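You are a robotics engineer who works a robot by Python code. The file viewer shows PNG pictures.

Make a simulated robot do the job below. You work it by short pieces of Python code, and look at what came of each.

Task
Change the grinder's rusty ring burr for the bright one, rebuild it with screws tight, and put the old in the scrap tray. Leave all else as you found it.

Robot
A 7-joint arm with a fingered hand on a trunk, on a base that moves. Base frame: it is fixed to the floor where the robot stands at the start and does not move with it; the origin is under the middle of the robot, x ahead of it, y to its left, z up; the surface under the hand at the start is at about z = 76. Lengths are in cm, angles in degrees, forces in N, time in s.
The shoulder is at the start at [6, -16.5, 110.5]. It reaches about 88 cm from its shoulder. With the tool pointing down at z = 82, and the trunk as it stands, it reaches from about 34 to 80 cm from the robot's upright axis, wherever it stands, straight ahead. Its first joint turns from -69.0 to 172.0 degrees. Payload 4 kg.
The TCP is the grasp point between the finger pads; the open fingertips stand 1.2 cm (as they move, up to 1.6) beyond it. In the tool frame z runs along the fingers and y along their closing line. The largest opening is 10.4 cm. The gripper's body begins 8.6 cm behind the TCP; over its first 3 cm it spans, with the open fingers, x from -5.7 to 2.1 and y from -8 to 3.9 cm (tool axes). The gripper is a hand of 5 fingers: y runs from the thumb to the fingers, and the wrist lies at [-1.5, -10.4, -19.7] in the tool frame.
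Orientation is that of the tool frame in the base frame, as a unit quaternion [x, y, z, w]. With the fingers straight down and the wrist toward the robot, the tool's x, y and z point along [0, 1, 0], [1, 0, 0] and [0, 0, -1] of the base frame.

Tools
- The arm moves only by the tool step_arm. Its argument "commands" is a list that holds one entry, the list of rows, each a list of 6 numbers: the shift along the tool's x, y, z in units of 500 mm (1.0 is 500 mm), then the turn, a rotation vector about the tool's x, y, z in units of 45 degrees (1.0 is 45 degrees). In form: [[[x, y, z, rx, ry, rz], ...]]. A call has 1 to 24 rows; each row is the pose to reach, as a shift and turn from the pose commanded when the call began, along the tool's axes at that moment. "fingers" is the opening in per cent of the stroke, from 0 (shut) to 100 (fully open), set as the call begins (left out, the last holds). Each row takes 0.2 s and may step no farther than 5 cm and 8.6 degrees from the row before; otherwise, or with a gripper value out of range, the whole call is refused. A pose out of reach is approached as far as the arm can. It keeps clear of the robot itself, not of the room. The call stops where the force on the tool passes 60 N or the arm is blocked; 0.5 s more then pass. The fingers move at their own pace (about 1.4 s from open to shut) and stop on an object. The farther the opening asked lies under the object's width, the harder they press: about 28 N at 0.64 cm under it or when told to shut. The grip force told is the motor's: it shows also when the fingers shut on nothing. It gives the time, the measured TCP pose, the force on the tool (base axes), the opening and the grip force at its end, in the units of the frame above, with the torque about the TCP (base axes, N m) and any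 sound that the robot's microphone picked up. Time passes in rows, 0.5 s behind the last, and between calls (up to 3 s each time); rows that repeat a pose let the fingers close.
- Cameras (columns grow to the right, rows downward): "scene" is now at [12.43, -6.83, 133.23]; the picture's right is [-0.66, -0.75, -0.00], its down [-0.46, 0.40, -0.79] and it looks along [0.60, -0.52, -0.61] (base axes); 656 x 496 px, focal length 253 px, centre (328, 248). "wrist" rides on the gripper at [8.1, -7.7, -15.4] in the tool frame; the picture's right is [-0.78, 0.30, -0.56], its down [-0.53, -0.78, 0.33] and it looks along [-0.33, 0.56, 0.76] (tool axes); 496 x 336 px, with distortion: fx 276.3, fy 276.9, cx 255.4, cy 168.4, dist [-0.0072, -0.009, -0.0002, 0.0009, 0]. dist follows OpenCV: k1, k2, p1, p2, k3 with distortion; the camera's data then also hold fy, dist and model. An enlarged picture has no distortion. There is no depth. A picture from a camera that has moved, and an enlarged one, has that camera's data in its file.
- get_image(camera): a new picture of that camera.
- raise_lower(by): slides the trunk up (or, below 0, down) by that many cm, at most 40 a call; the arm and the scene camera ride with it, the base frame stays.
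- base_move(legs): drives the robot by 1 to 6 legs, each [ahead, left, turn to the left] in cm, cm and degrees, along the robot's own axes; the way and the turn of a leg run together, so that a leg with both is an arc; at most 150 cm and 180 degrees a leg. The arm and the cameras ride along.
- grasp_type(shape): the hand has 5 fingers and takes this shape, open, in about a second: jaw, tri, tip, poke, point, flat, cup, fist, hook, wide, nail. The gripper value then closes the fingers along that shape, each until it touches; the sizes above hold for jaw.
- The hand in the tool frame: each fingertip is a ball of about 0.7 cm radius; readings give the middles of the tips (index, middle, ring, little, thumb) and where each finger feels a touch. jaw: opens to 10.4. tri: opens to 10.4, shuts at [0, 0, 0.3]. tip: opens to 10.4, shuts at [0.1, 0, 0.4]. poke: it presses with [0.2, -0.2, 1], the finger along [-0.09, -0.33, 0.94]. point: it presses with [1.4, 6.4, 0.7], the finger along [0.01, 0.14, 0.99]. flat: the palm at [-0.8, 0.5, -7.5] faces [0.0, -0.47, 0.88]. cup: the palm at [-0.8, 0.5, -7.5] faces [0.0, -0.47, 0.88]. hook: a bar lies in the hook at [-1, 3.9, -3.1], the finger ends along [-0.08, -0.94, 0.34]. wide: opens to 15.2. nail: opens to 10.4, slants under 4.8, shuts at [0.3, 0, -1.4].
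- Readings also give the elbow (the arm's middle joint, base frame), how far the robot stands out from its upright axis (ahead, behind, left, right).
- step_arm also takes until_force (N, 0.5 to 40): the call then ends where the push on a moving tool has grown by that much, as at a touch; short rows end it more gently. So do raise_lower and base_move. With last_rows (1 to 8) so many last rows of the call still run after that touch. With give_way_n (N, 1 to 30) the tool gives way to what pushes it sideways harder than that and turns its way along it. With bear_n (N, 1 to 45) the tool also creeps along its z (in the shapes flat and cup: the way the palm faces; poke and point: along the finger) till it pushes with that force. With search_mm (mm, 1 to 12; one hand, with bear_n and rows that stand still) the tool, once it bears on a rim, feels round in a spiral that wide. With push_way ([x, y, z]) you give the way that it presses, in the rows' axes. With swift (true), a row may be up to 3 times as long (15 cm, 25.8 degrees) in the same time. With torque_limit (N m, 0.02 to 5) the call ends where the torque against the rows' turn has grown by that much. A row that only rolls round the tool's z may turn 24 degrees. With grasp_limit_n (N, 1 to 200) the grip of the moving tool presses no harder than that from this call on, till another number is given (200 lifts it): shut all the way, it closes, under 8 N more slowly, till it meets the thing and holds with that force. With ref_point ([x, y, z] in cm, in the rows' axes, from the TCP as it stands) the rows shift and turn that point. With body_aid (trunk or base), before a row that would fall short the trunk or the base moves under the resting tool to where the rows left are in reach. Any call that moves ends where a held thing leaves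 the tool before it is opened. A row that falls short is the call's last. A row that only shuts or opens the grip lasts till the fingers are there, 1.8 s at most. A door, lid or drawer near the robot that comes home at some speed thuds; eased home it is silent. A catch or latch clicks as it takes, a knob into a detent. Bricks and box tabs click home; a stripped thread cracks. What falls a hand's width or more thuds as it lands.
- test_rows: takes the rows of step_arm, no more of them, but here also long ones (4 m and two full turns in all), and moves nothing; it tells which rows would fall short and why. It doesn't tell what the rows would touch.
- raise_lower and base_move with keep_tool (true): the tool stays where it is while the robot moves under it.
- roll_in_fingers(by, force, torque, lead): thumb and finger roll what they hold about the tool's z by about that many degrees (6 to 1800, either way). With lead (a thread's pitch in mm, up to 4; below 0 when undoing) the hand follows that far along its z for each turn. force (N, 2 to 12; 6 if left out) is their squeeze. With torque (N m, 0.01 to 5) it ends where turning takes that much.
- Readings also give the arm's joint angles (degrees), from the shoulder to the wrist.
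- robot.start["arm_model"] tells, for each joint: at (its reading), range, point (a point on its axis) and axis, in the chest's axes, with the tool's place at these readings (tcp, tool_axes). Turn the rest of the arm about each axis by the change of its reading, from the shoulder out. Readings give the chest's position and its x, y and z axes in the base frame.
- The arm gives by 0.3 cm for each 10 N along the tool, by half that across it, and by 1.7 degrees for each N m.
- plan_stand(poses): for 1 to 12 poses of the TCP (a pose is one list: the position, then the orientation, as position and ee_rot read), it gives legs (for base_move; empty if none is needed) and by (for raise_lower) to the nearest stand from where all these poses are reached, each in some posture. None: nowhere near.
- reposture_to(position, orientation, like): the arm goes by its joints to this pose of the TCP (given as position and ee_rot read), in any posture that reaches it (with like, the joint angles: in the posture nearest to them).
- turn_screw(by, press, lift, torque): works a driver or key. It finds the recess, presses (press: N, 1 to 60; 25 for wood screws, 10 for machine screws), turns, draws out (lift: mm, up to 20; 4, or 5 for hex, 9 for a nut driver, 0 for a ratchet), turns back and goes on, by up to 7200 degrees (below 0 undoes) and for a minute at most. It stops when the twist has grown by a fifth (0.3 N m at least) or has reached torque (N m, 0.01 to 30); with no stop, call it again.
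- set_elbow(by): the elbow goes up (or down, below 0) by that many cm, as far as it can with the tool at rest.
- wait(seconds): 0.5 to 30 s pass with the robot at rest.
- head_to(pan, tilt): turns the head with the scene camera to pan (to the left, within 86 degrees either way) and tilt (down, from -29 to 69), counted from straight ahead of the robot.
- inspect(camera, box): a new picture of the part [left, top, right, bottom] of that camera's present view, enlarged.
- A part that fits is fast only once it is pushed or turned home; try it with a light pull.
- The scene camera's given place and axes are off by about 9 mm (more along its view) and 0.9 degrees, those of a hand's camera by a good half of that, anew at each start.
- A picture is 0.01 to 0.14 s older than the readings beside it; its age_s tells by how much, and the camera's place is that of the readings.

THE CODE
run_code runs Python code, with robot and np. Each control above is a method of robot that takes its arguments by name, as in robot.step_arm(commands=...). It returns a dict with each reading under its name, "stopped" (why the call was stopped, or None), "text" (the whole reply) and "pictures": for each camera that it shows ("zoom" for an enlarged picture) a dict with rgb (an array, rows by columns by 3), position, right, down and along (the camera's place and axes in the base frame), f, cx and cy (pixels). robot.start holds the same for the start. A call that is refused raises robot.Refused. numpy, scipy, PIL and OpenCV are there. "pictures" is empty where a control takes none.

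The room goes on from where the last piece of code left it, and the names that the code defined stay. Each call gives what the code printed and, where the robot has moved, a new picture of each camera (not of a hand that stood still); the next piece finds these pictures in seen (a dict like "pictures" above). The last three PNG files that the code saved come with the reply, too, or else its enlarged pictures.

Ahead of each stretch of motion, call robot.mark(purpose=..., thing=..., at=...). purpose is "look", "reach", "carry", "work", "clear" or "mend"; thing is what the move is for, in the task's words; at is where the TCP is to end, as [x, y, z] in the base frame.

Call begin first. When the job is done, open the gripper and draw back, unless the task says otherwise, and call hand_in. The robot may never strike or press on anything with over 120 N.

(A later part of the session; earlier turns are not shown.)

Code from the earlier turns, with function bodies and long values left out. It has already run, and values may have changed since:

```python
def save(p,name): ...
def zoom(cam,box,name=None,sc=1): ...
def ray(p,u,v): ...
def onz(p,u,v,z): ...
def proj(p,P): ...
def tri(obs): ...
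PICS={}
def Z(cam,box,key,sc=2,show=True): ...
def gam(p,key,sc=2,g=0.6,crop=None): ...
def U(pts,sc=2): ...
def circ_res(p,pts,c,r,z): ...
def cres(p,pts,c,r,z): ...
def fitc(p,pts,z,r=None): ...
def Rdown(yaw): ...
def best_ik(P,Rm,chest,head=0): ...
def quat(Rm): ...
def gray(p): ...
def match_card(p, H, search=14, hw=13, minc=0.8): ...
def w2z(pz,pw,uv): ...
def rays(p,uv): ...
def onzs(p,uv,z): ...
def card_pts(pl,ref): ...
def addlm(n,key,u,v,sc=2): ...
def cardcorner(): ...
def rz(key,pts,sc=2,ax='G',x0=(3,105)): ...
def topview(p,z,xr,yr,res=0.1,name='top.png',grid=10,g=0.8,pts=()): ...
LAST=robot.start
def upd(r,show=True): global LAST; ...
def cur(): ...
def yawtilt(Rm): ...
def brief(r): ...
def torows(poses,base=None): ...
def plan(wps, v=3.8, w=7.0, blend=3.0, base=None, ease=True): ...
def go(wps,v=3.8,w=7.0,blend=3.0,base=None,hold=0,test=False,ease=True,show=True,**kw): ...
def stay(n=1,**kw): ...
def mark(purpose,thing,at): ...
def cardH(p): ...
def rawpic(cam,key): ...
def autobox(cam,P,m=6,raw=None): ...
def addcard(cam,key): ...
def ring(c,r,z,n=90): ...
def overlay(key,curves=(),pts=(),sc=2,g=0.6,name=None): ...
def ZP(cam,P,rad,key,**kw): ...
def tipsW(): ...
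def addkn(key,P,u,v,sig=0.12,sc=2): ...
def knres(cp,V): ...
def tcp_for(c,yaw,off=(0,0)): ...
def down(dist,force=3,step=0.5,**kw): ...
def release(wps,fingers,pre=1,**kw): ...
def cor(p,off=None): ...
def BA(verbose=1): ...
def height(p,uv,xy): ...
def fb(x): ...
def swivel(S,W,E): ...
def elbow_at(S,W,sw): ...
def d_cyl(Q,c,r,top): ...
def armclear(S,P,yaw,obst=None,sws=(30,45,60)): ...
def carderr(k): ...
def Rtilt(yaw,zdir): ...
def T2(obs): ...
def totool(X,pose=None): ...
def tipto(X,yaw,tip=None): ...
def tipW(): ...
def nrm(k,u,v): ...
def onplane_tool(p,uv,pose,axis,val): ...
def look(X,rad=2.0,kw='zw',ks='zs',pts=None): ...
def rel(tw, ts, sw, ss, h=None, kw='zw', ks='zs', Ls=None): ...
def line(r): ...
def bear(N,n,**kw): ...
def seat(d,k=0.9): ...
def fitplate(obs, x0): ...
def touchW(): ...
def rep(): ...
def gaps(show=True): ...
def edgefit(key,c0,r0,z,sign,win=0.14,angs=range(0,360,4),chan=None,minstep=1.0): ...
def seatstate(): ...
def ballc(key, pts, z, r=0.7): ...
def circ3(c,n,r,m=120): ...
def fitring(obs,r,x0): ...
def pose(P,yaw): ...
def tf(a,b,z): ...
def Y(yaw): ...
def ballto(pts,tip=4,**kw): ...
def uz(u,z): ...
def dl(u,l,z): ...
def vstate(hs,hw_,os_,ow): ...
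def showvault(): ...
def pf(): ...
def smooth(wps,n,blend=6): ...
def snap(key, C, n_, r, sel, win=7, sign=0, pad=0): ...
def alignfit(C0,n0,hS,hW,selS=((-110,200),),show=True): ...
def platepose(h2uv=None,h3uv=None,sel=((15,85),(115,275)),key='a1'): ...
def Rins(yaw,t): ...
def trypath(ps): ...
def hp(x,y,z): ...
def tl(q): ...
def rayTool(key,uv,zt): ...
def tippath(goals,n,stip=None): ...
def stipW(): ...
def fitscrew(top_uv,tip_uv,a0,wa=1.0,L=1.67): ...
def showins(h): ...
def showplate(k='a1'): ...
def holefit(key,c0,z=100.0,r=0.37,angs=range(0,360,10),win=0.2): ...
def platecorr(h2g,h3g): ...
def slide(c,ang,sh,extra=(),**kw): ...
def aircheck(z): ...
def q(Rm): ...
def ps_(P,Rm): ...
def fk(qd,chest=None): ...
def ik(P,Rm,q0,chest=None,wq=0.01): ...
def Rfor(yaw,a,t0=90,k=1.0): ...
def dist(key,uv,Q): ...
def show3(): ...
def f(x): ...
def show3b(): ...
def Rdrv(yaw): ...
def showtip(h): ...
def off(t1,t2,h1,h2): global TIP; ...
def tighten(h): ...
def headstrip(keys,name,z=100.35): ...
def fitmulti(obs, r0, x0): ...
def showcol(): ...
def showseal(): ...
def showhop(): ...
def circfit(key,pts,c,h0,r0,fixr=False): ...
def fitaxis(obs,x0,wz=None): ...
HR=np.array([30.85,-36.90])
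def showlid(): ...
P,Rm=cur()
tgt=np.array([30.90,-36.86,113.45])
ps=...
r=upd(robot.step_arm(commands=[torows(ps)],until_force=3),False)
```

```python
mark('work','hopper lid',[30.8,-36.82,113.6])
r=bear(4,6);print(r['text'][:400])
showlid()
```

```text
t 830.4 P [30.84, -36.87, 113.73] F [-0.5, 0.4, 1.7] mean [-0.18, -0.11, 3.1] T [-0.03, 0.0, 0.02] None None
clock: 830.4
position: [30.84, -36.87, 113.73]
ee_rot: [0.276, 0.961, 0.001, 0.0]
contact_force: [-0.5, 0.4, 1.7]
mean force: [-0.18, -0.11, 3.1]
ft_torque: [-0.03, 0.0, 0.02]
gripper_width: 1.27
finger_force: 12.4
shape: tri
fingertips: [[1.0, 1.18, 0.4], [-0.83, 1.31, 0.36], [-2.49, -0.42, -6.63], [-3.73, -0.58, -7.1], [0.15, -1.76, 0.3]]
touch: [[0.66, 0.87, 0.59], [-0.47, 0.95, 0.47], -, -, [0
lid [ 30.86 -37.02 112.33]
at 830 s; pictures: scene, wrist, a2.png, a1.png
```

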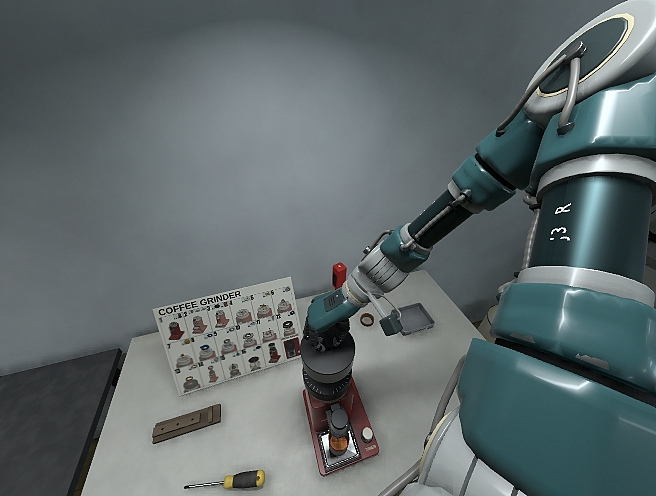

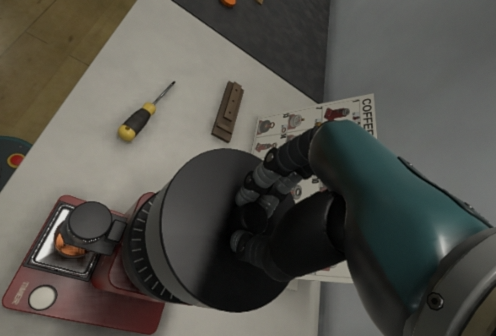

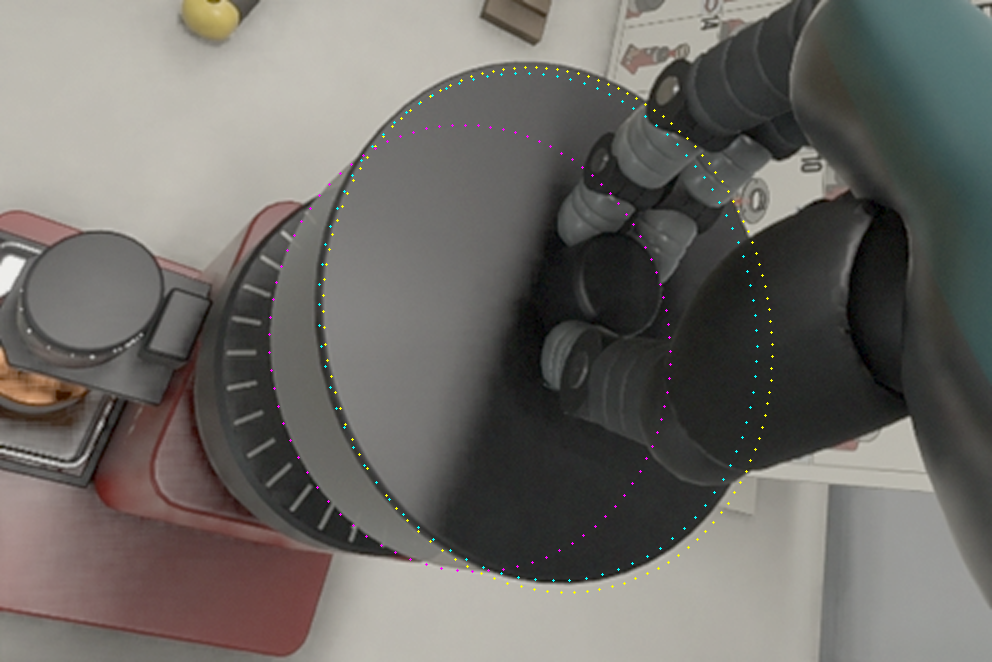

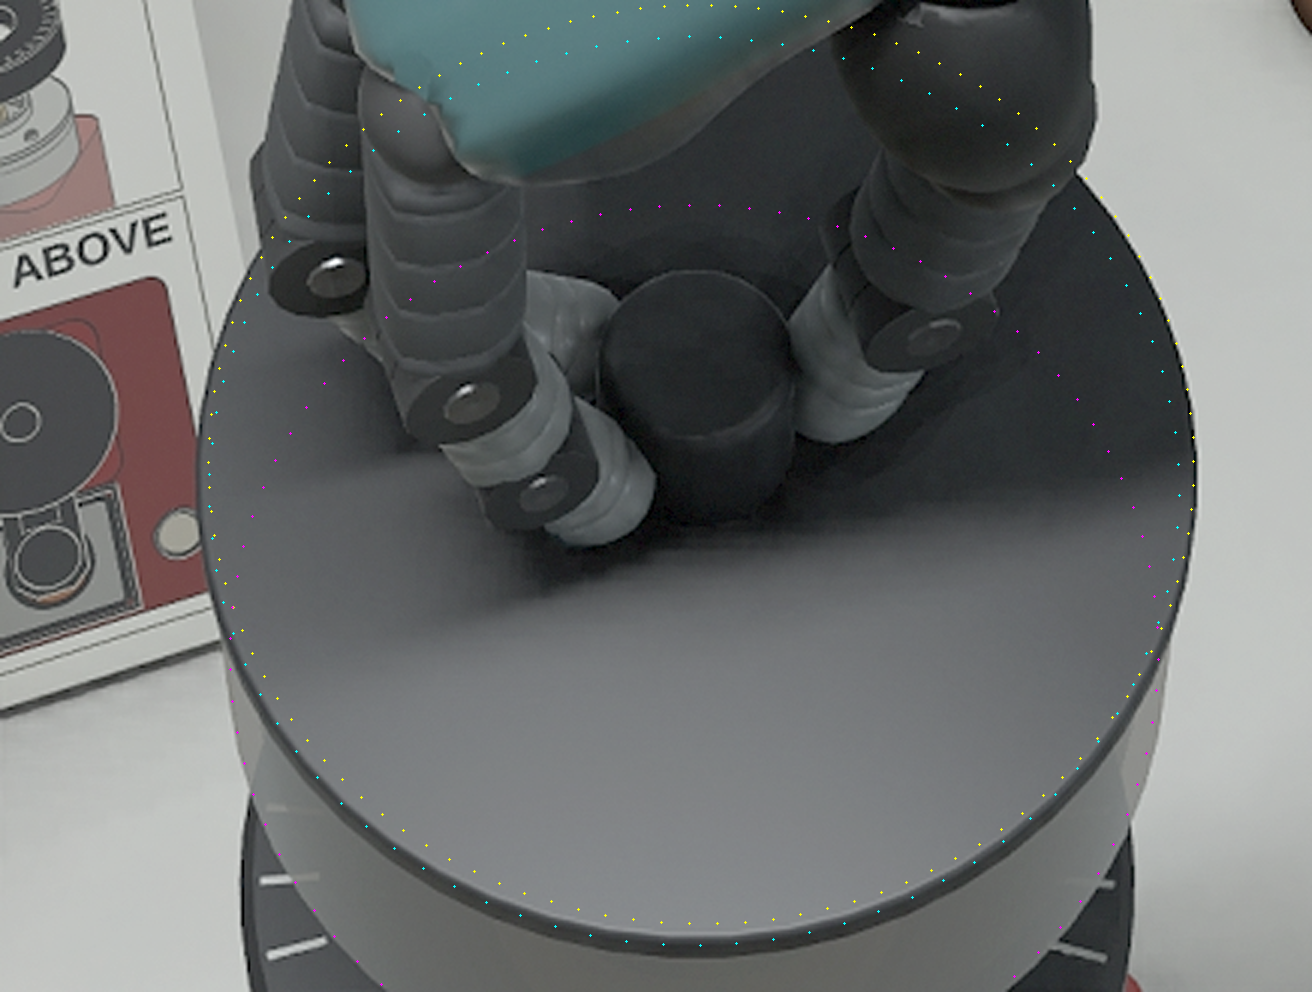

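```python
ZP('scene',np.array([40,-77,77.]),16,'b1');overlay('b1',curves=[ring((44.9,-69.7),2.5,76.0),ring((44.9,-69.7),2.5,77.6),ring((34,-85),2.5,76.3)])
P,Rm=cur()
wps=[(P+[0,0,4.5],Rm),([37,-52,116],30),([44.3,-68.5,98],-20),([44.91,-69.67,86.3],-28)]
ps=plan(wps,3.4,6,3.0);print(len(ps));print(trypath(ps))
```

```text
20
would fall short: row 15, 16, 17, 18, 19, 20 (row 15: joint 1 at its end (1 is at the shoulder); short by 1.1 cm and 2.0 degrees; another posture of the arm reaches the last pose; with body_aid the robot looks for a place from which the rows are in reach)
at 830 s; pictures: scene, wrist, b1.png
```

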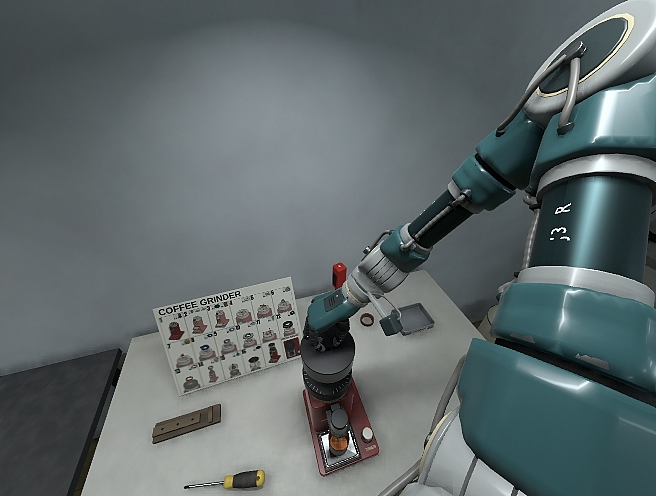

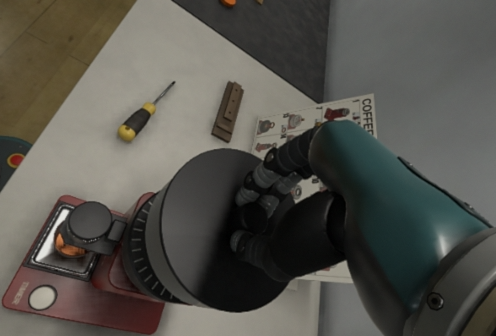

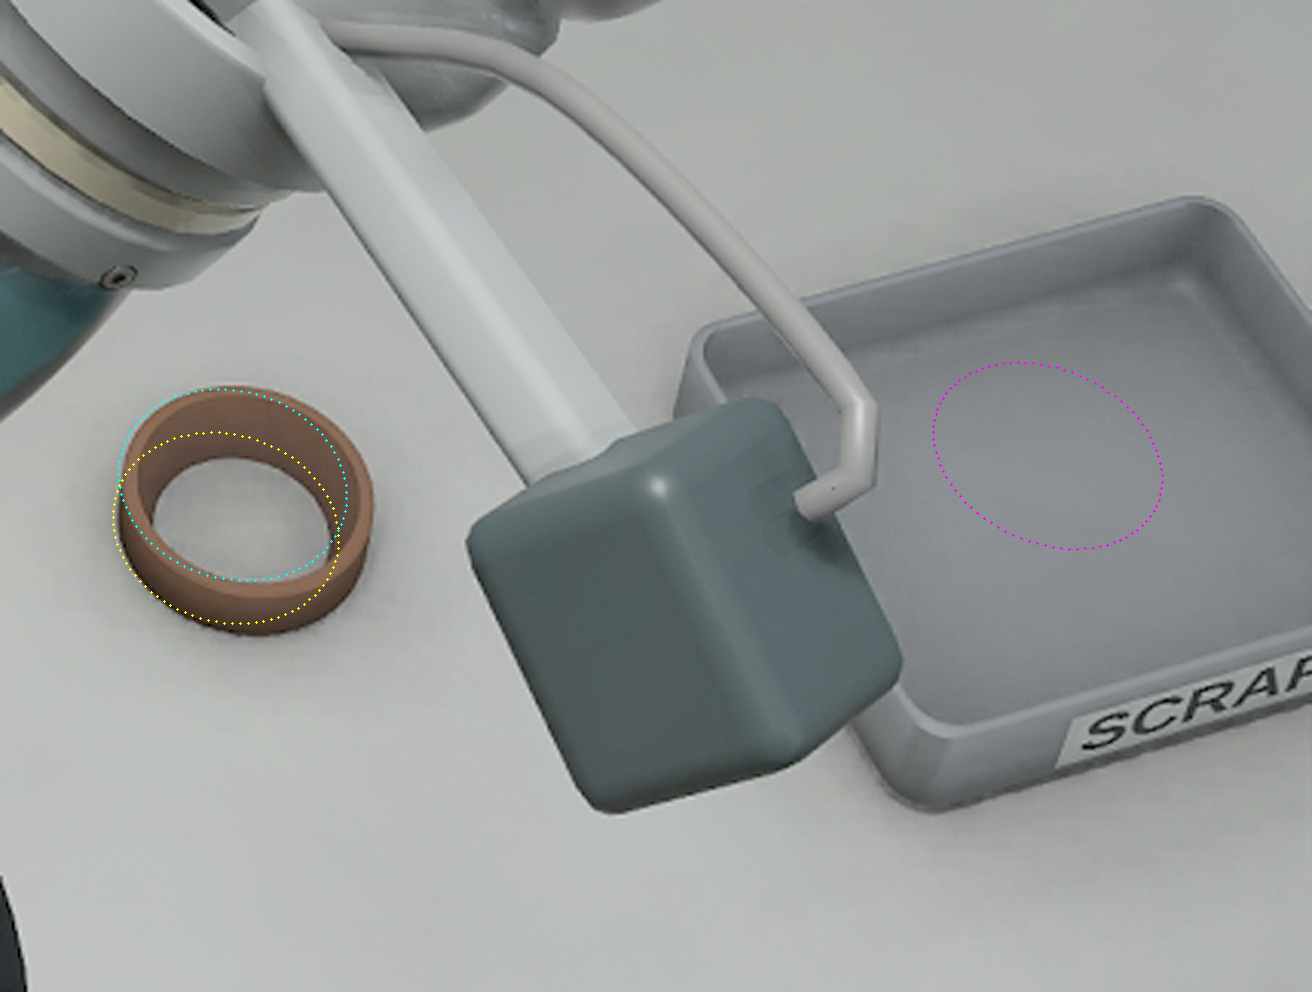

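```python
P,Rm=cur()
for yaw in (-28,-10,10,30):
  for zh in (86,94,102):
    wps=[(P+[0,0,4.5],Rm),([37,-52,116],(58+yaw)/2+5),([44.5,-68.8,zh+8],yaw+2),([44.91,-69.67,zh],yaw)]
    ps=plan(wps,3.6,6.5,3.0)
    a=trypath(ps)[:110]
    wps2=wps+[([34,-85,zh+2],yaw-20)]
    ps2=plan(wps2,4.6,8,3.0)
    print(yaw,zh,len(ps),a,'||',len(ps2),trypath(ps2[:24])[:140])
```

```text
-28 86 19 would fall short: row 14, 15, 16, 17, 18, 19 (row 14: joint 1 at its end (1 is at the shoulder); short by 0.3  || 20 would fall short: row 12, 13, 14, 15, 16, 17, 18, 19, 20 (row 12: joint 1 at its end (1 is at the shoulder); short by 2.1 cm and 3.0 degrees
-28 94 19 would fall short: row 17, 18, 19 (row 17: joint 1 at its end (1 is at the shoulder); short by 2.9 cm and 1.0 d || 19 would fall short: row 13, 14, 15, 16, 17, 18, 19 (row 13: joint 1 at its end (1 is at the shoulder); short by 2.3 cm and 2.0 degrees; anothe
-28 102 19 every row is in reach || 19 every row is in reach
-10 86 18 every row is in reach || 19 would fall short: row 18, 19 (row 18: joint 4 at its end (1 is at the shoulder); short by 1.3 cm and 1.0 degrees; the last pose is in reach 
-10 94 17 every row is in reach || 18 every row is in reach
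-10 102 16 every row is in reach || 17 every row is in reach
10 86 18 would fall short: row 18 (row 18: the arm is stretched; short by 0.7 cm and 0.0 degrees; the last pose is in r || 19 would fall short: row 14, 15, 16, 17, 18, 19 (row 14: the arm is stretched; short by 0.7 cm and 0.0 degrees; the last pose is in reach with 
10 94 17 every row is in reach || 18 every row is in reach
10 102 16 every row is in reach || 17 every row is in reach
30 86 18 would fall short: row 16, 17, 18 (row 16: the arm is stretched; short by 2.4 cm and 1.0 degrees; the last pose || 19 would fall short: row 13, 14, 15, 16, 17, 18, 19 (row 13: joint 4 at its end (1 is at the shoulder); short by 3.0 cm and 1.0 degrees; the la
30 94 17 every row is in reach || 18 would fall short: row 14, 15, 16, 17, 18 (row 14: the arm is stretched; short by 3.1 cm and 3.0 degrees; the last pose is in reach with the 
30 102 16 every row is in reach || 17 would fall short: row 16, 17 (row 16: the arm is stretched; short by 1.2 cm and 1.0 degrees; the last pose is in reach with the trunk moved
at 830 s; pictures: scene, wrist
```

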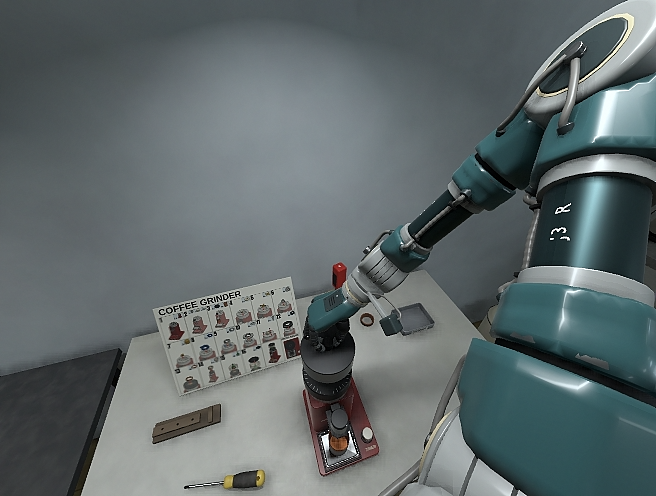

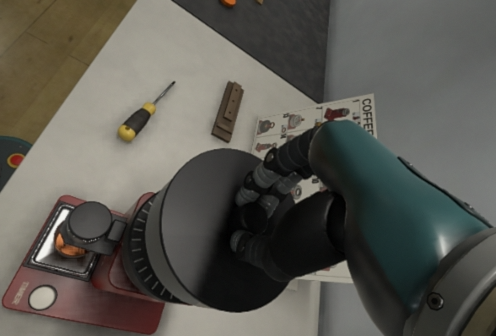

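```python
P,Rm=cur()
wps=[(P+[0,0,4.8],Rm),([36.5,-52,116.5],26),([44.5,-68.8,104],-13),([44.91,-69.67,96],-15)]
ps=plan(wps,3.4,6.0,3.0)
ps=[(P,Rm)]*3+[(P+[0,0,0.15],Rm)]+ps
t=trypath(ps);print(len(ps),t)
for p,_ in ps[:10]: print(np.round(p,2))
if t.startswith('every') and len(ps)<=24:
    mark('clear','hopper lid',P+[0,0,4.8])
    # let go first, the hand starting to rise as the fingers part
    r=upd(robot.step_arm(commands=[torows([(P,Rm)]*3+[(P+[0,0,0.3],Rm),(P+[0,0,1.5],Rm),(P+[0,0,3.2],Rm),(P+[0,0,4.5],Rm)])],fingers=68),False);line(r);print(r['gripper_width'],r['stopped'])
    ZP('scene',np.array([*HR,111.5]),9,'a1');overlay('a1',curves=[ring(HR,6.0,112.25),ring(HR,5.93,107.9)])
```

```text
22 would fall short: row 20, 21, 22 (row 20: joint 1 at its end (1 is at the shoulder); short by 1.6 cm and 1.0 degrees; another posture of the arm reaches the last pose; with body_aid the robot looks for a place from which the rows are in reach)
[ 30.84 -36.87 113.73]
[ 30.84 -36.87 113.73]
[ 30.84 -36.87 113.73]
[ 30.84 -36.87 113.88]
[ 30.84 -36.87 115.19]
[ 30.95 -37.16 117.57]
[ 31.68 -39.11 118.23]
[ 32.7  -41.83 117.86]
[ 33.71 -44.55 117.5 ]
[ 34.73 -47.27 117.13]
at 830 s; pictures: scene, wrist
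```

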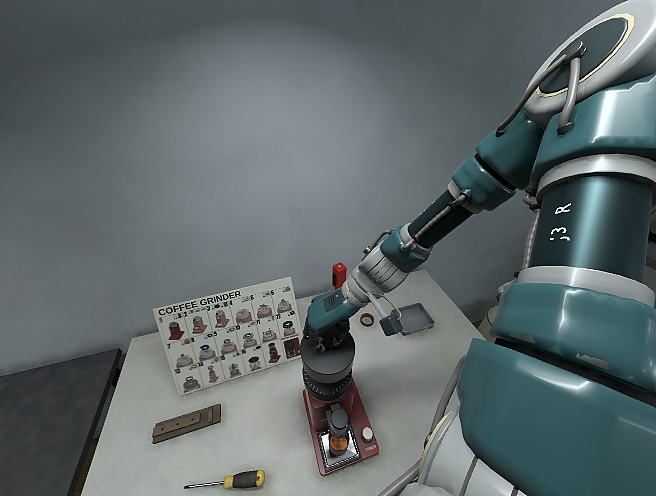

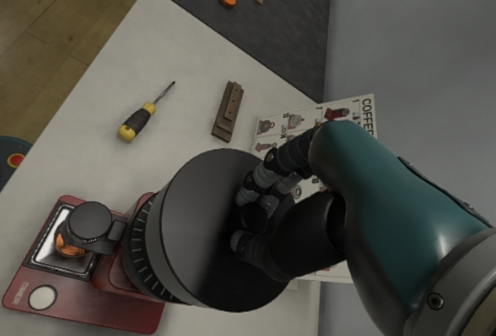

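```python
P,Rm=cur()
mark('clear','hopper lid',P+[0,0,4.5])
ps=[(P,Rm)]*3+[(P+[0,0,0.3],Rm),(P+[0,0,1.5],Rm),(P+[0,0,3.2],Rm),(P+[0,0,4.5],Rm)]
r=upd(robot.step_arm(commands=[torows(ps)],fingers=68),False);line(r);print(r['gripper_width'],r['stopped'],r['joint angles'] if 'joint angles' in r else '')
ZP('scene',np.array([*HR,111.5]),9,'a1');overlay('a1',curves=[ring(HR,6.0,112.25),ring(HR,5.93,107.9)])
P,Rm=cur()
for yaw in (-15,-10,-5,0):
  for zh in (96,102):
    wps=[([36.5,-52,117],(58+yaw)/2+5),([44.5,-68.8,zh+8],yaw+2),([44.91,-69.67,zh],yaw)]
    ps=plan(wps,3.4,6.0,3.0)
    a=trypath(ps)[:90]
    wps2=wps+[([34,-85,zh+2],yaw-20)]
    ps2=plan(wps2,3.8,7,3.0)
    print(yaw,zh,len(ps),a,'||',len(ps2),trypath(ps2[:24])[:90])
```

```text
t 833.6 P [30.87, -36.93, 118.25] F [0.5, 0.2, -1.1] mean None T [-0.01, -0.04, -0.02] None None
7.23 None [-15.3, 139.0, -26.0, 130.5, 28.0, 21.3, 56.1]
-15 96 16 would fall short: row 14, 15, 16 (row 14: joint 1 at its end (1 is at the shoulder); short || 20 would fall short: row 13, 14, 15, 16, 17, 18, 19, 20 (row 13: joint 1 at its end (1 is at 
-15 102 16 every row is in reach || 19 every row is in reach
-10 96 16 every row is in reach || 19 every row is in reach
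-10 102 15 every row is in reach || 19 every row is in reach
-5 96 16 every row is in reach || 19 every row is in reach
-5 102 15 every row is in reach || 19 every row is in reach
0 96 16 every row is in reach || 19 every row is in reach
0 102 15 every row is in reach || 19 every row is in reach
at 834 s; pictures: scene, wrist, a1.png
```

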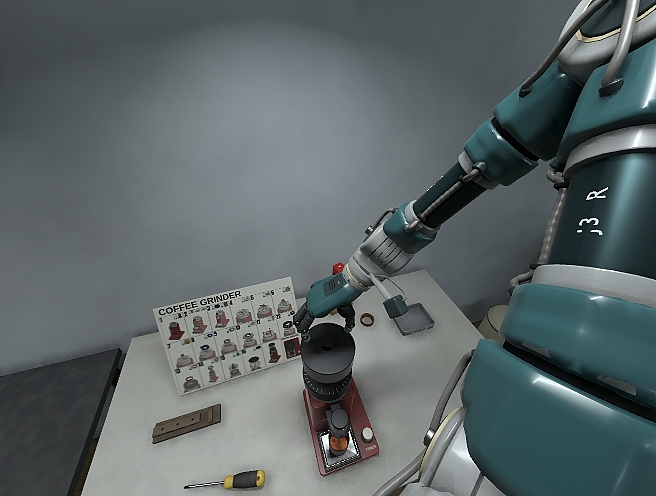

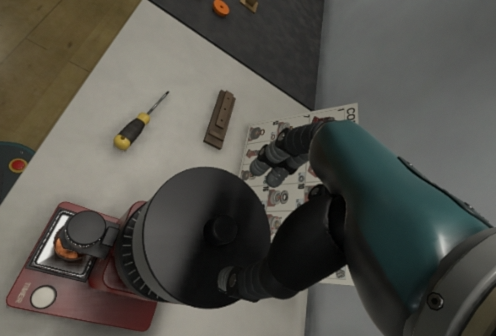

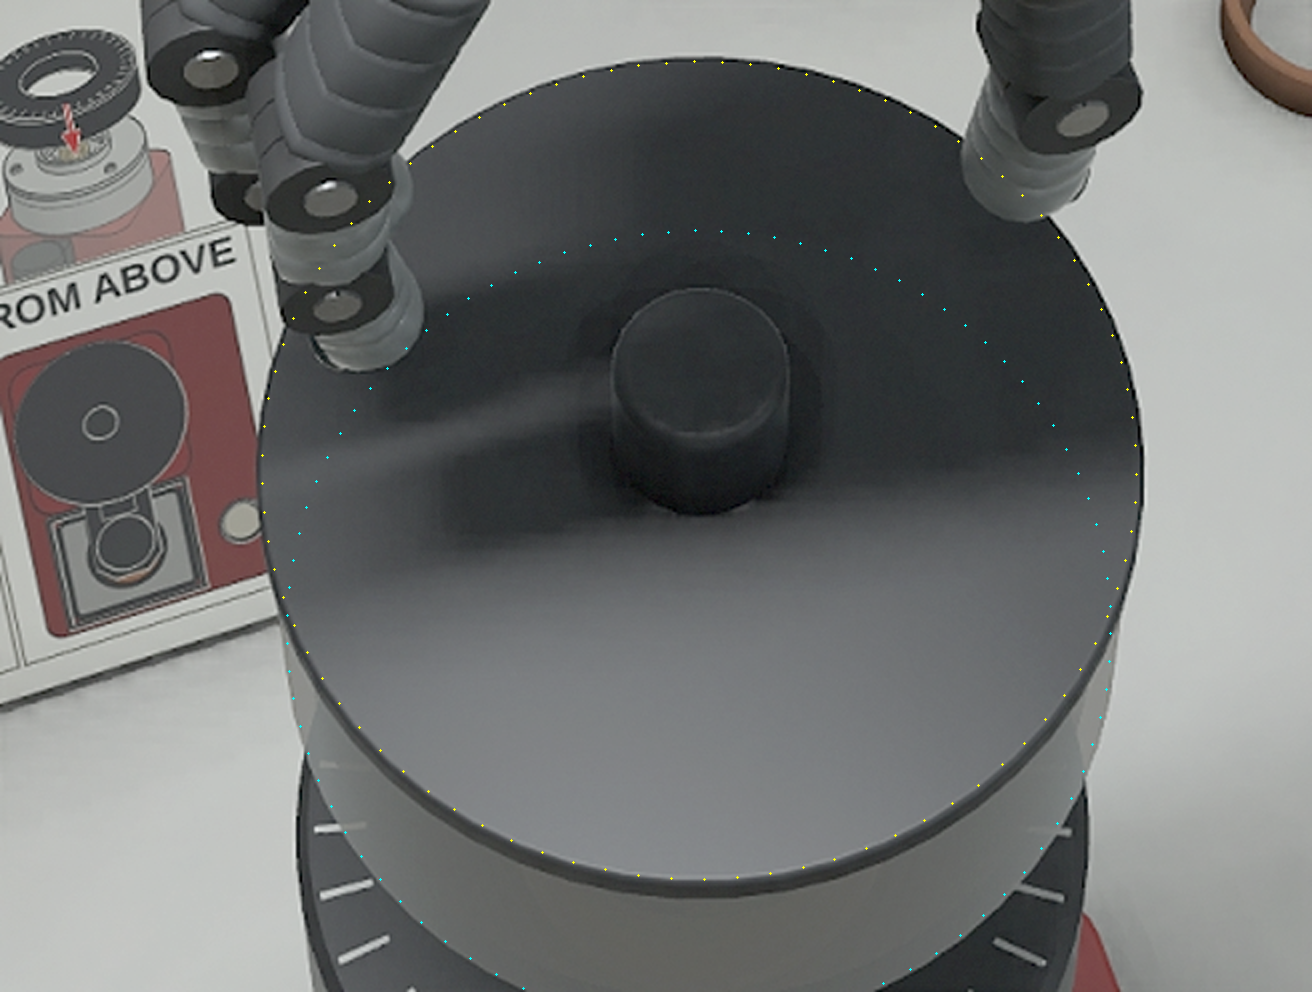

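```python
yaw=-12
T0=tcp_for([44.72,-69.75,102],yaw,(-0.1,-0.2));print(T0)
wps=[([36.5,-52,117],28),([44.5,-68.8,110],yaw+2),(T0,yaw)]
ps=plan(wps,3.4,6.0,3.0)
t=trypath(ps);print(len(ps),t)
if t.startswith('every'):
    mark('reach','old rusty ring burr',[T0[0],T0[1],77.2])
    r=upd(robot.step_arm(commands=[torows(ps)]),False);line(r);print(r['elbow'],r['joint angles'])
    ZP('wrist',np.array([44.9,-69.7,77.]),14,'a2');overlay('a2',curves=[ring((44.72,-69.75),2.65,76.0),ring((44.72,-69.75),2.65,77.7)])
    ZP('scene',np.array([48,-69.7,84.]),22,'a1')
```

```text
[ 44.94 -69.69 102.  ]
16 every row is in reach
  t 837.8 P [45.05, -69.57, 101.94] F [0.0, 0.6, 0.0] mean None T [-0.01, -0.01, -0.04] None None
[17.05, -57.58, 146.59] [-64.5, 118.3, -1.8, 71.2, 49.1, 10.8, 80.7]
at 838 s; pictures: scene, wrist, a2.png
```

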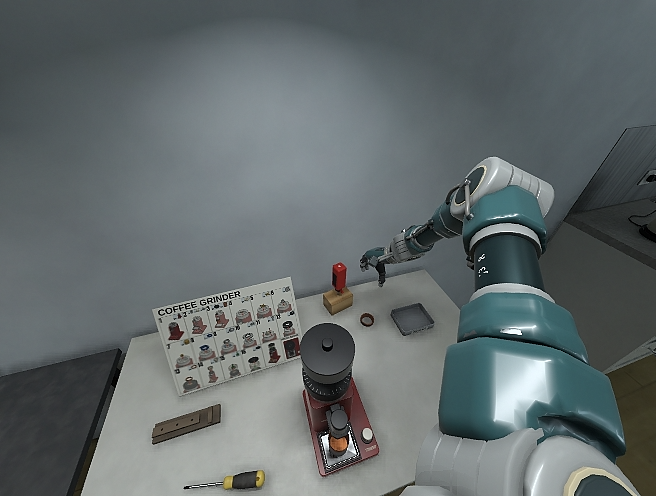

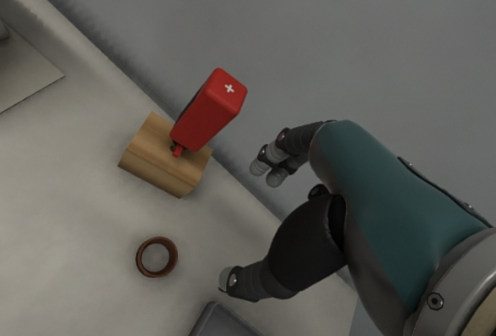

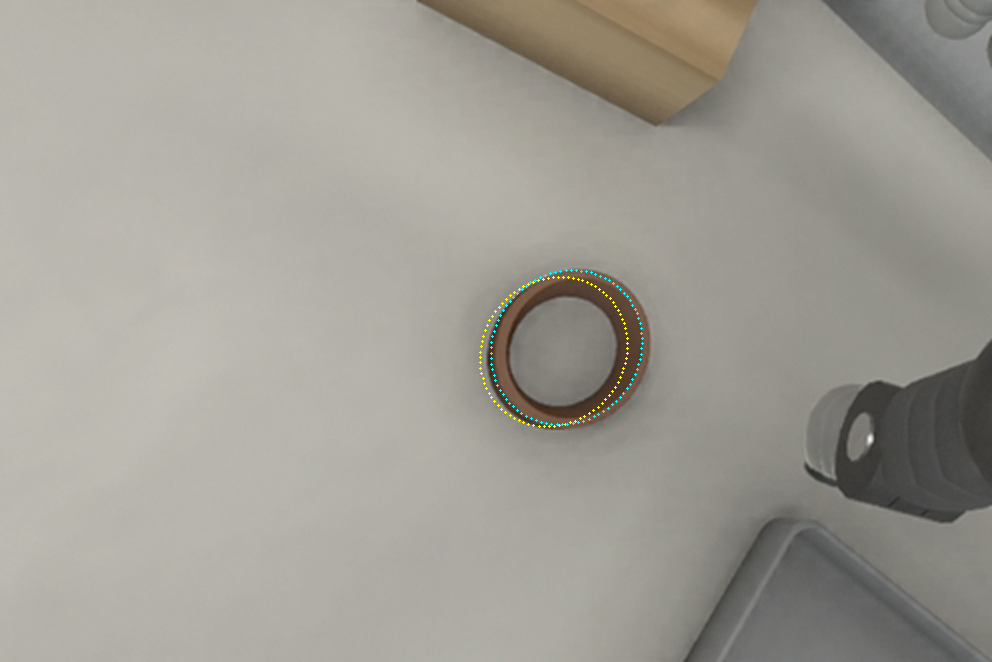

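```python
r=upd(robot.raise_lower(by=-20.5),False);line(r);print(r['elbow'],r['stopped'])
P,Rm=cur();c=P+Rm@np.array([-0.1,-0.2,0]);print(c)
ZP('wrist',np.array([44.9,-69.7,77.]),7,'a2');overlay('a2',curves=[ring(c[:2],2.7,76.0),ring(c[:2],2.7,77.8)])
ZP('scene',np.array([45,-69.7,79.]),10,'a1');overlay('a1',curves=[ring(c[:2],2.7,76.0),ring(c[:2],2.7,77.8)])
```

```text
t 840.8 P [44.92, -69.46, 81.52] F [0.8, 0.3, -0.3] mean None T [0.0, 0.0, 0.0] None None
[17.19, -56.89, 126.17] None
[ 44.7  -69.52  81.52]
at 841 s; pictures: scene, wrist, a2.png, a1.png
```

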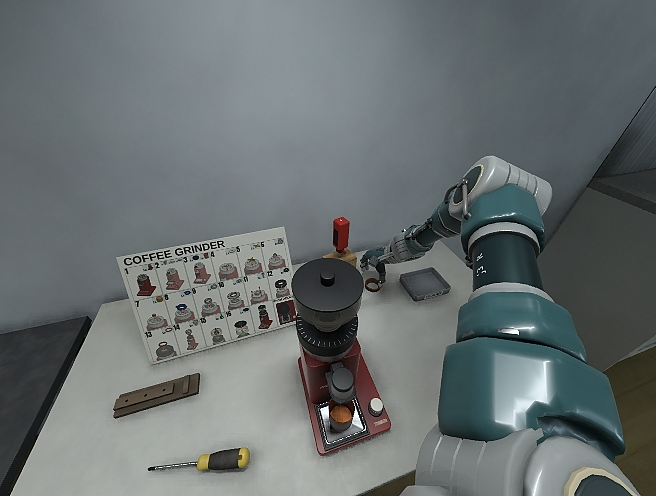

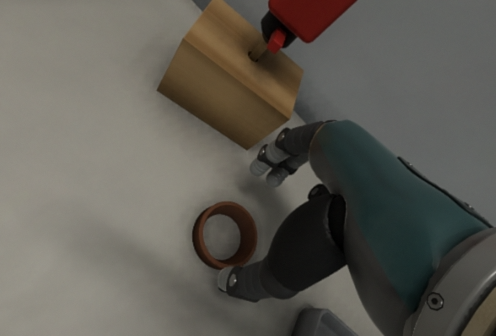

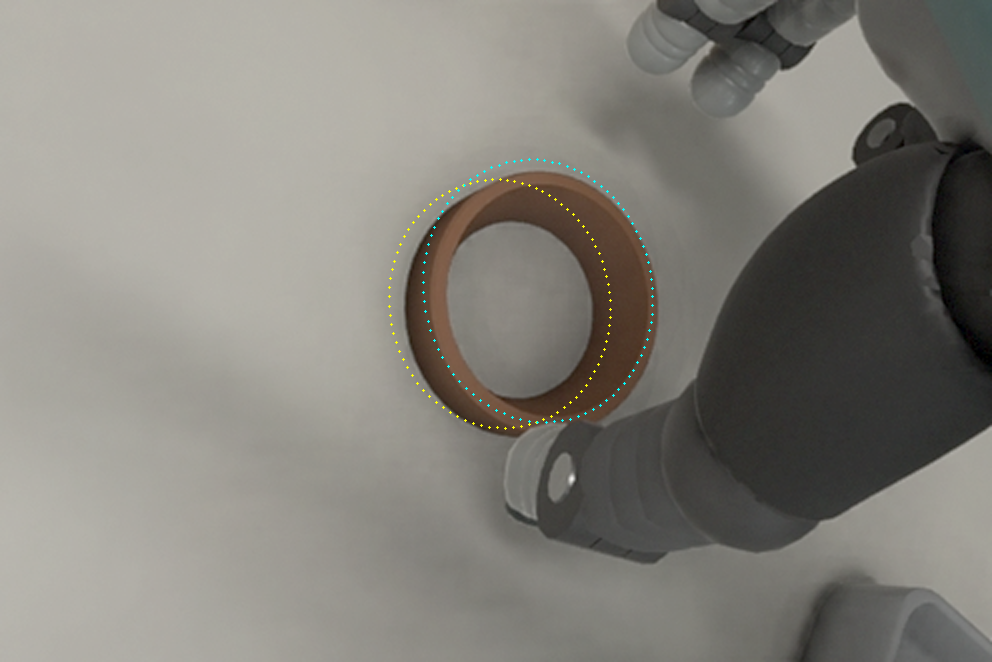

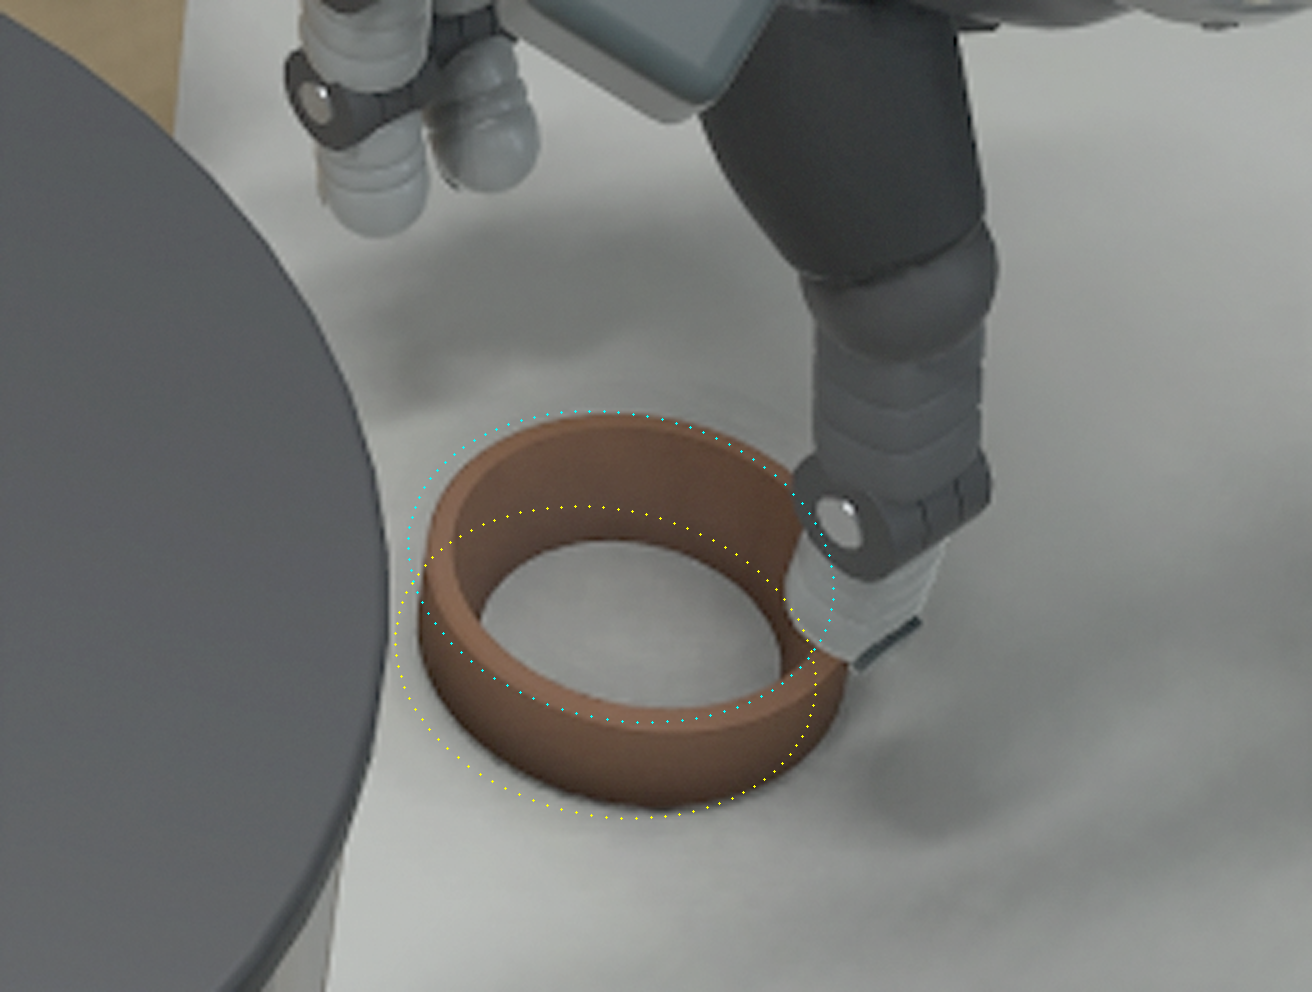

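```python
P,Rm=cur()
Tg=np.array([44.75,-69.65,77.25])
ps=plan([(Tg,Rdown(-12))],1.2,6)
t=trypath(ps);print(len(ps),t)
if t.startswith('every'):
    mark('reach','old rusty ring burr',Tg)
    r=upd(robot.step_arm(commands=[torows(ps)],until_force=6),False);line(r)
    if r['stopped'] is None:
        r=upd(robot.step_arm(commands=[[[0]*6]*8],fingers=35,grasp_limit_n=10),False);line(r)
        print(r['gripper_width'],r['finger_force'],r['touch'],r['fingertips'])
    ZP('wrist',np.array([44.6,-69.7,77.]),7,'a2')
    ZP('scene',np.array([40,-77,78.]),16,'a1')
```

```text
6 would fall short: row 2, 3, 4, 5, 6 (row 2: joint 1 at its end (1 is at the shoulder); short by 0.9 cm and 0.0 degrees; another posture of the arm reaches the last pose; with body_aid the robot looks for a place from which the rows are in reach)
at 841 s; pictures: scene, wrist
```

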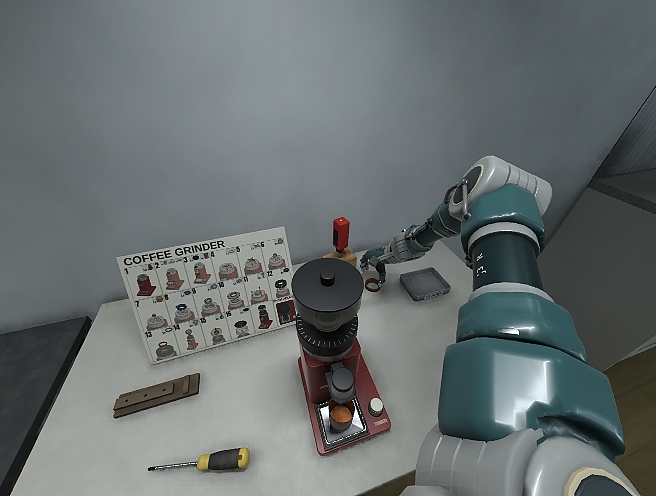

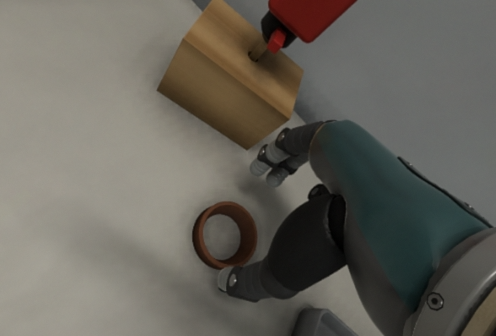

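```python
mark('reach','old rusty ring burr',[44.9,-69.45,77.25])
r=upd(robot.raise_lower(by=-4.27,until_force=6),False);line(r)
if r['stopped'] is None:
    r=upd(robot.step_arm(commands=[[[0]*6]*8],fingers=35,grasp_limit_n=10),False);line(r)
    print(r['gripper_width'],r['finger_force'],r['touch'],r['fingertips'],r['joint angles'])
ZP('wrist',np.array([44.6,-69.7,77.]),7,'a2')
ZP('scene',np.array([39,-78,78.]),17,'a1');overlay('a1',curves=[ring((34,-85),2.7,76.3)])
P,Rm=cur()
for yaw in (-12,-22,-32):
  for zt in (82.5,):
    ps=plan([(P+[0,0,5.5],Rm),([34.2,-85,zt],yaw),([34.2,-85,77.6],yaw)],3.0,6,3.0);print(yaw,len(ps),trypath(ps)[:120])
```

```text
t 844.0 P [44.98, -69.48, 77.18] F [-0.2, 0.4, -0.8] mean None T [0.01, 0.01, 0.0] None None
  t 846.6 P [44.98, -69.48, 77.16] F [0.7, 0.8, 0.5] mean [0.3, 0.04, 0.12] T [0.01, -0.03, 0.03] None None
4.64 10.2 [[0.74, 2.18, 0.38], [-0.81, 2.52, 0.39], None, None, [-0.22, -2.96, 0.31]] [[0.84, 2.59, 0.45], [-0.86, 2.88, 0.34], [-2.48, -0.54, -6.53], [-3.72, -0.59, -7.02], [-0.08, -3.47, 0.36]] [-65.0, 118.6, -2.0, 71.0, 51.4, 11.1, 78.8]
-12 12 would fall short: row 10, 11, 12 (row 10: joint 1 at its end (1 is at the shoulder); short by 0.7 cm and 0.0 degrees; an
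-22 12 would fall short: row 11, 12 (row 11: joint 1 at its end (1 is at the shoulder); short by 0.8 cm and 0.0 degrees; anothe
-32 12 every row is in reach
at 847 s; pictures: scene, wrist, a1.png
```

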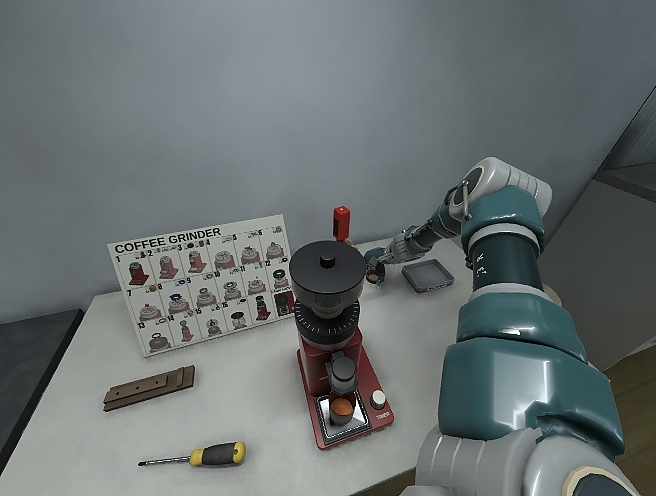

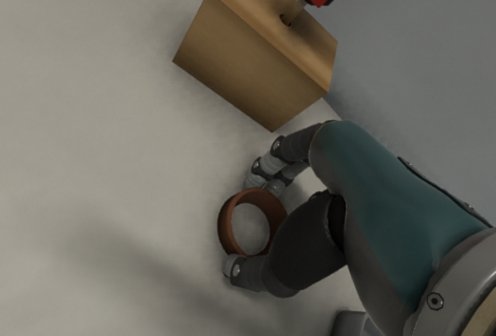

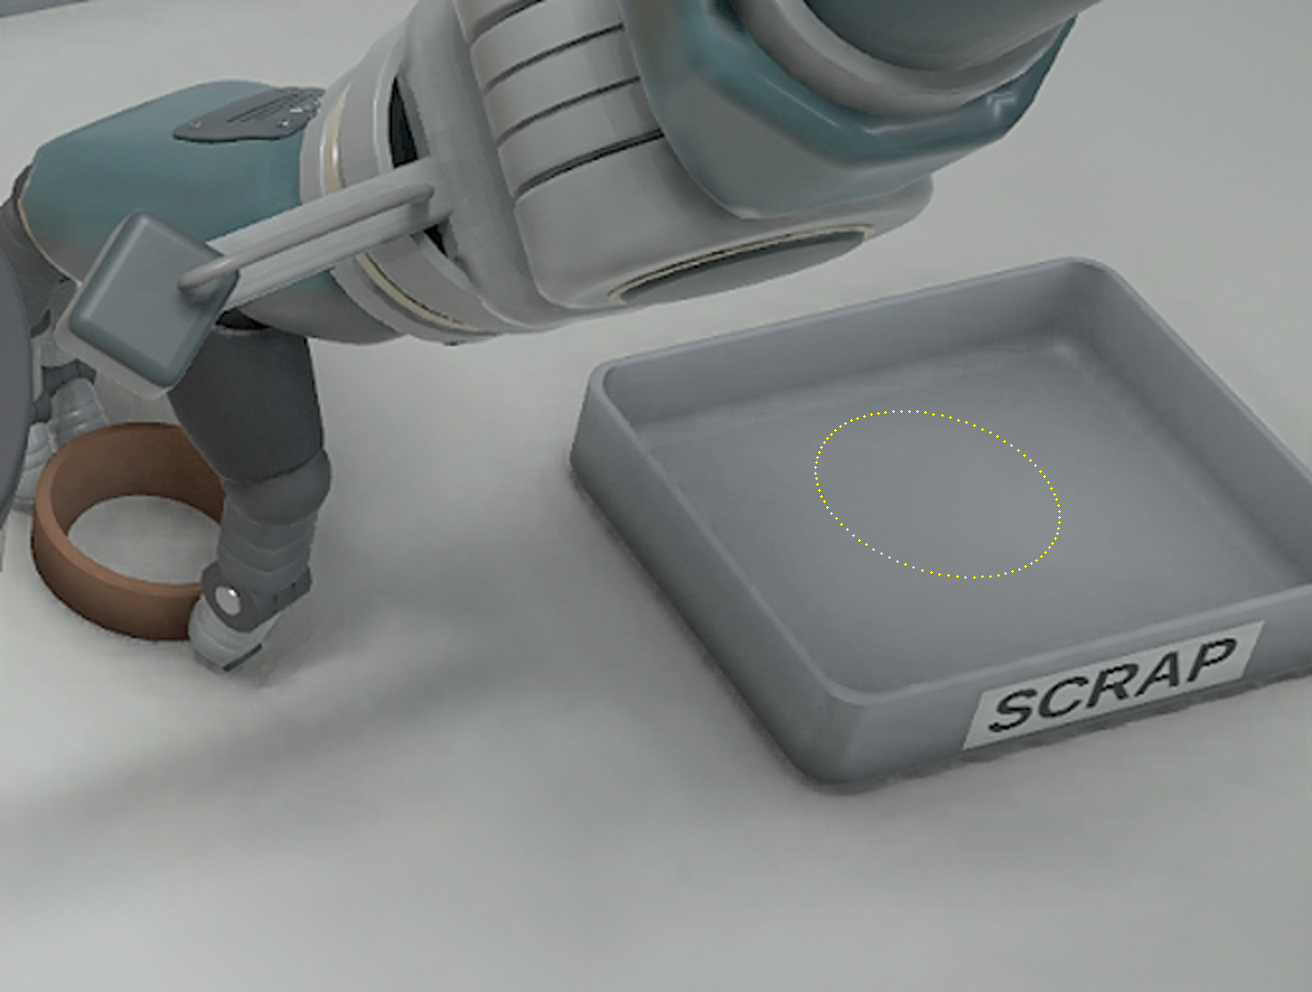

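```python
k=cor(PICS['a1'])
for z in (78.5,79.0):
    print(z,np.round(onzs(k,U([(590,368),(1090,252),(838,712)]),z),1))
print(np.round(onzs(k,U([(565,462),(828,800)]),76.0),1))
```

```text
78.5 [[ 40.6 -80.1  78.5]
 [ 35.3 -92.6  78.5]
 [ 30.8 -75.4  78.5]]
79.0 [[ 40.3 -79.6  79. ]
 [ 35.  -91.9  79. ]
 [ 30.6 -74.9  79. ]]
[[ 40.3 -79.6  76. ]
 [ 30.4 -75.4  76. ]]
at 847 s; pictures: none, as the robot has not moved
```

```python
P,Rm=cur()
for yaw in (-35,-45,-55,-65,-75):
    Tt=tcp_for([32.9,-83.7,82.5],yaw,(0,-0.35))
    ps=plan([(P+[0,0,5.5],Rm),(Tt,yaw)],3.0,6,3.0);a=trypath(ps)[:100]
    ps=plan([(P+[0,0,5.5],Rm),(Tt,yaw),(Tt-[0,0,5.2],yaw)],3.0,6,3.0);print(yaw,len(ps),a,'||',trypath(ps)[:120])
```

```text
-35 12 every row is in reach || every row is in reach
-45 12 every row is in reach || every row is in reach
-55 13 every row is in reach || every row is in reach
-65 15 every row is in reach || every row is in reach
-75 16 every row is in reach || every row is in reach
at 847 s; pictures: scene, wrist
```

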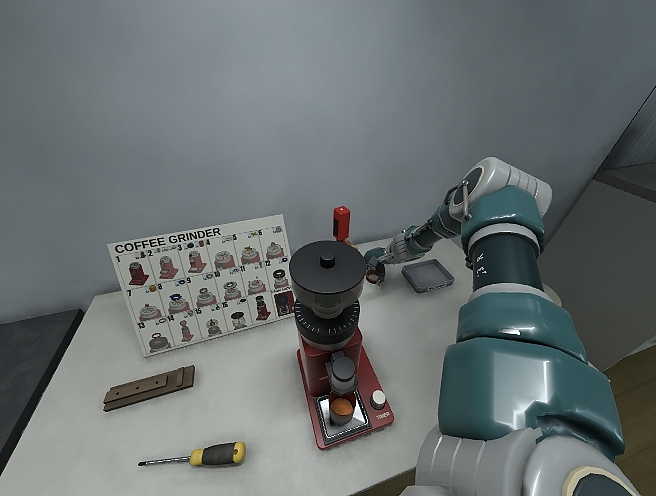

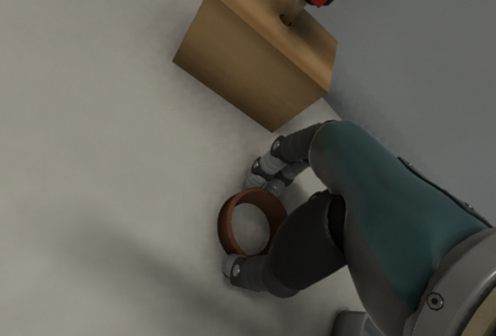

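```python
P,Rm=cur();yaw=-62
Tt=tcp_for([32.9,-83.7,81.6],yaw,(0,-0.35))
ps=plan([(P+[0,0,5.5],Rm),(Tt+[0,0,1.0],yaw),(Tt,yaw)],2.8,6,2.5)
t=trypath(ps);print(len(ps),t)
if t.startswith('every'):
    mark('carry','old rusty ring burr',[Tt[0],Tt[1],77.5])
    r=upd(robot.step_arm(commands=[torows(ps)]),False);line(r);print(r['gripper_width'],r['finger_force'],r['touch'],r['elbow'])
    P,Rm=cur();c=P+Rm@np.array([0,-0.35,0])
    ZP('wrist',np.array([32.9,-83.7,78.]),10,'a2');overlay('a2',curves=[ring(c[:2],2.7,76.3),ring(c[:2],5.0,78.7)])
    ZP('scene',np.array([32.9,-83.7,79.]),12,'a1');overlay('a1',curves=[ring(c[:2],2.7,76.3),ring(c[:2],5.0,78.7)])
```

```text
13 every row is in reach
  t 850.5 P [32.99, -84.08, 81.74] F [0.0, -0.5, -0.7] mean None T [0.04, -0.02, -0.02] None None
4.58 10.4 [[0.71, 2.14, 0.37], [-0.74, 2.43, 0.42], None, None, [-0.19, -3.01, 0.26]] [17.25, -55.94, 125.83]
at 850 s; pictures: scene, wrist, a2.png, a1.png
```

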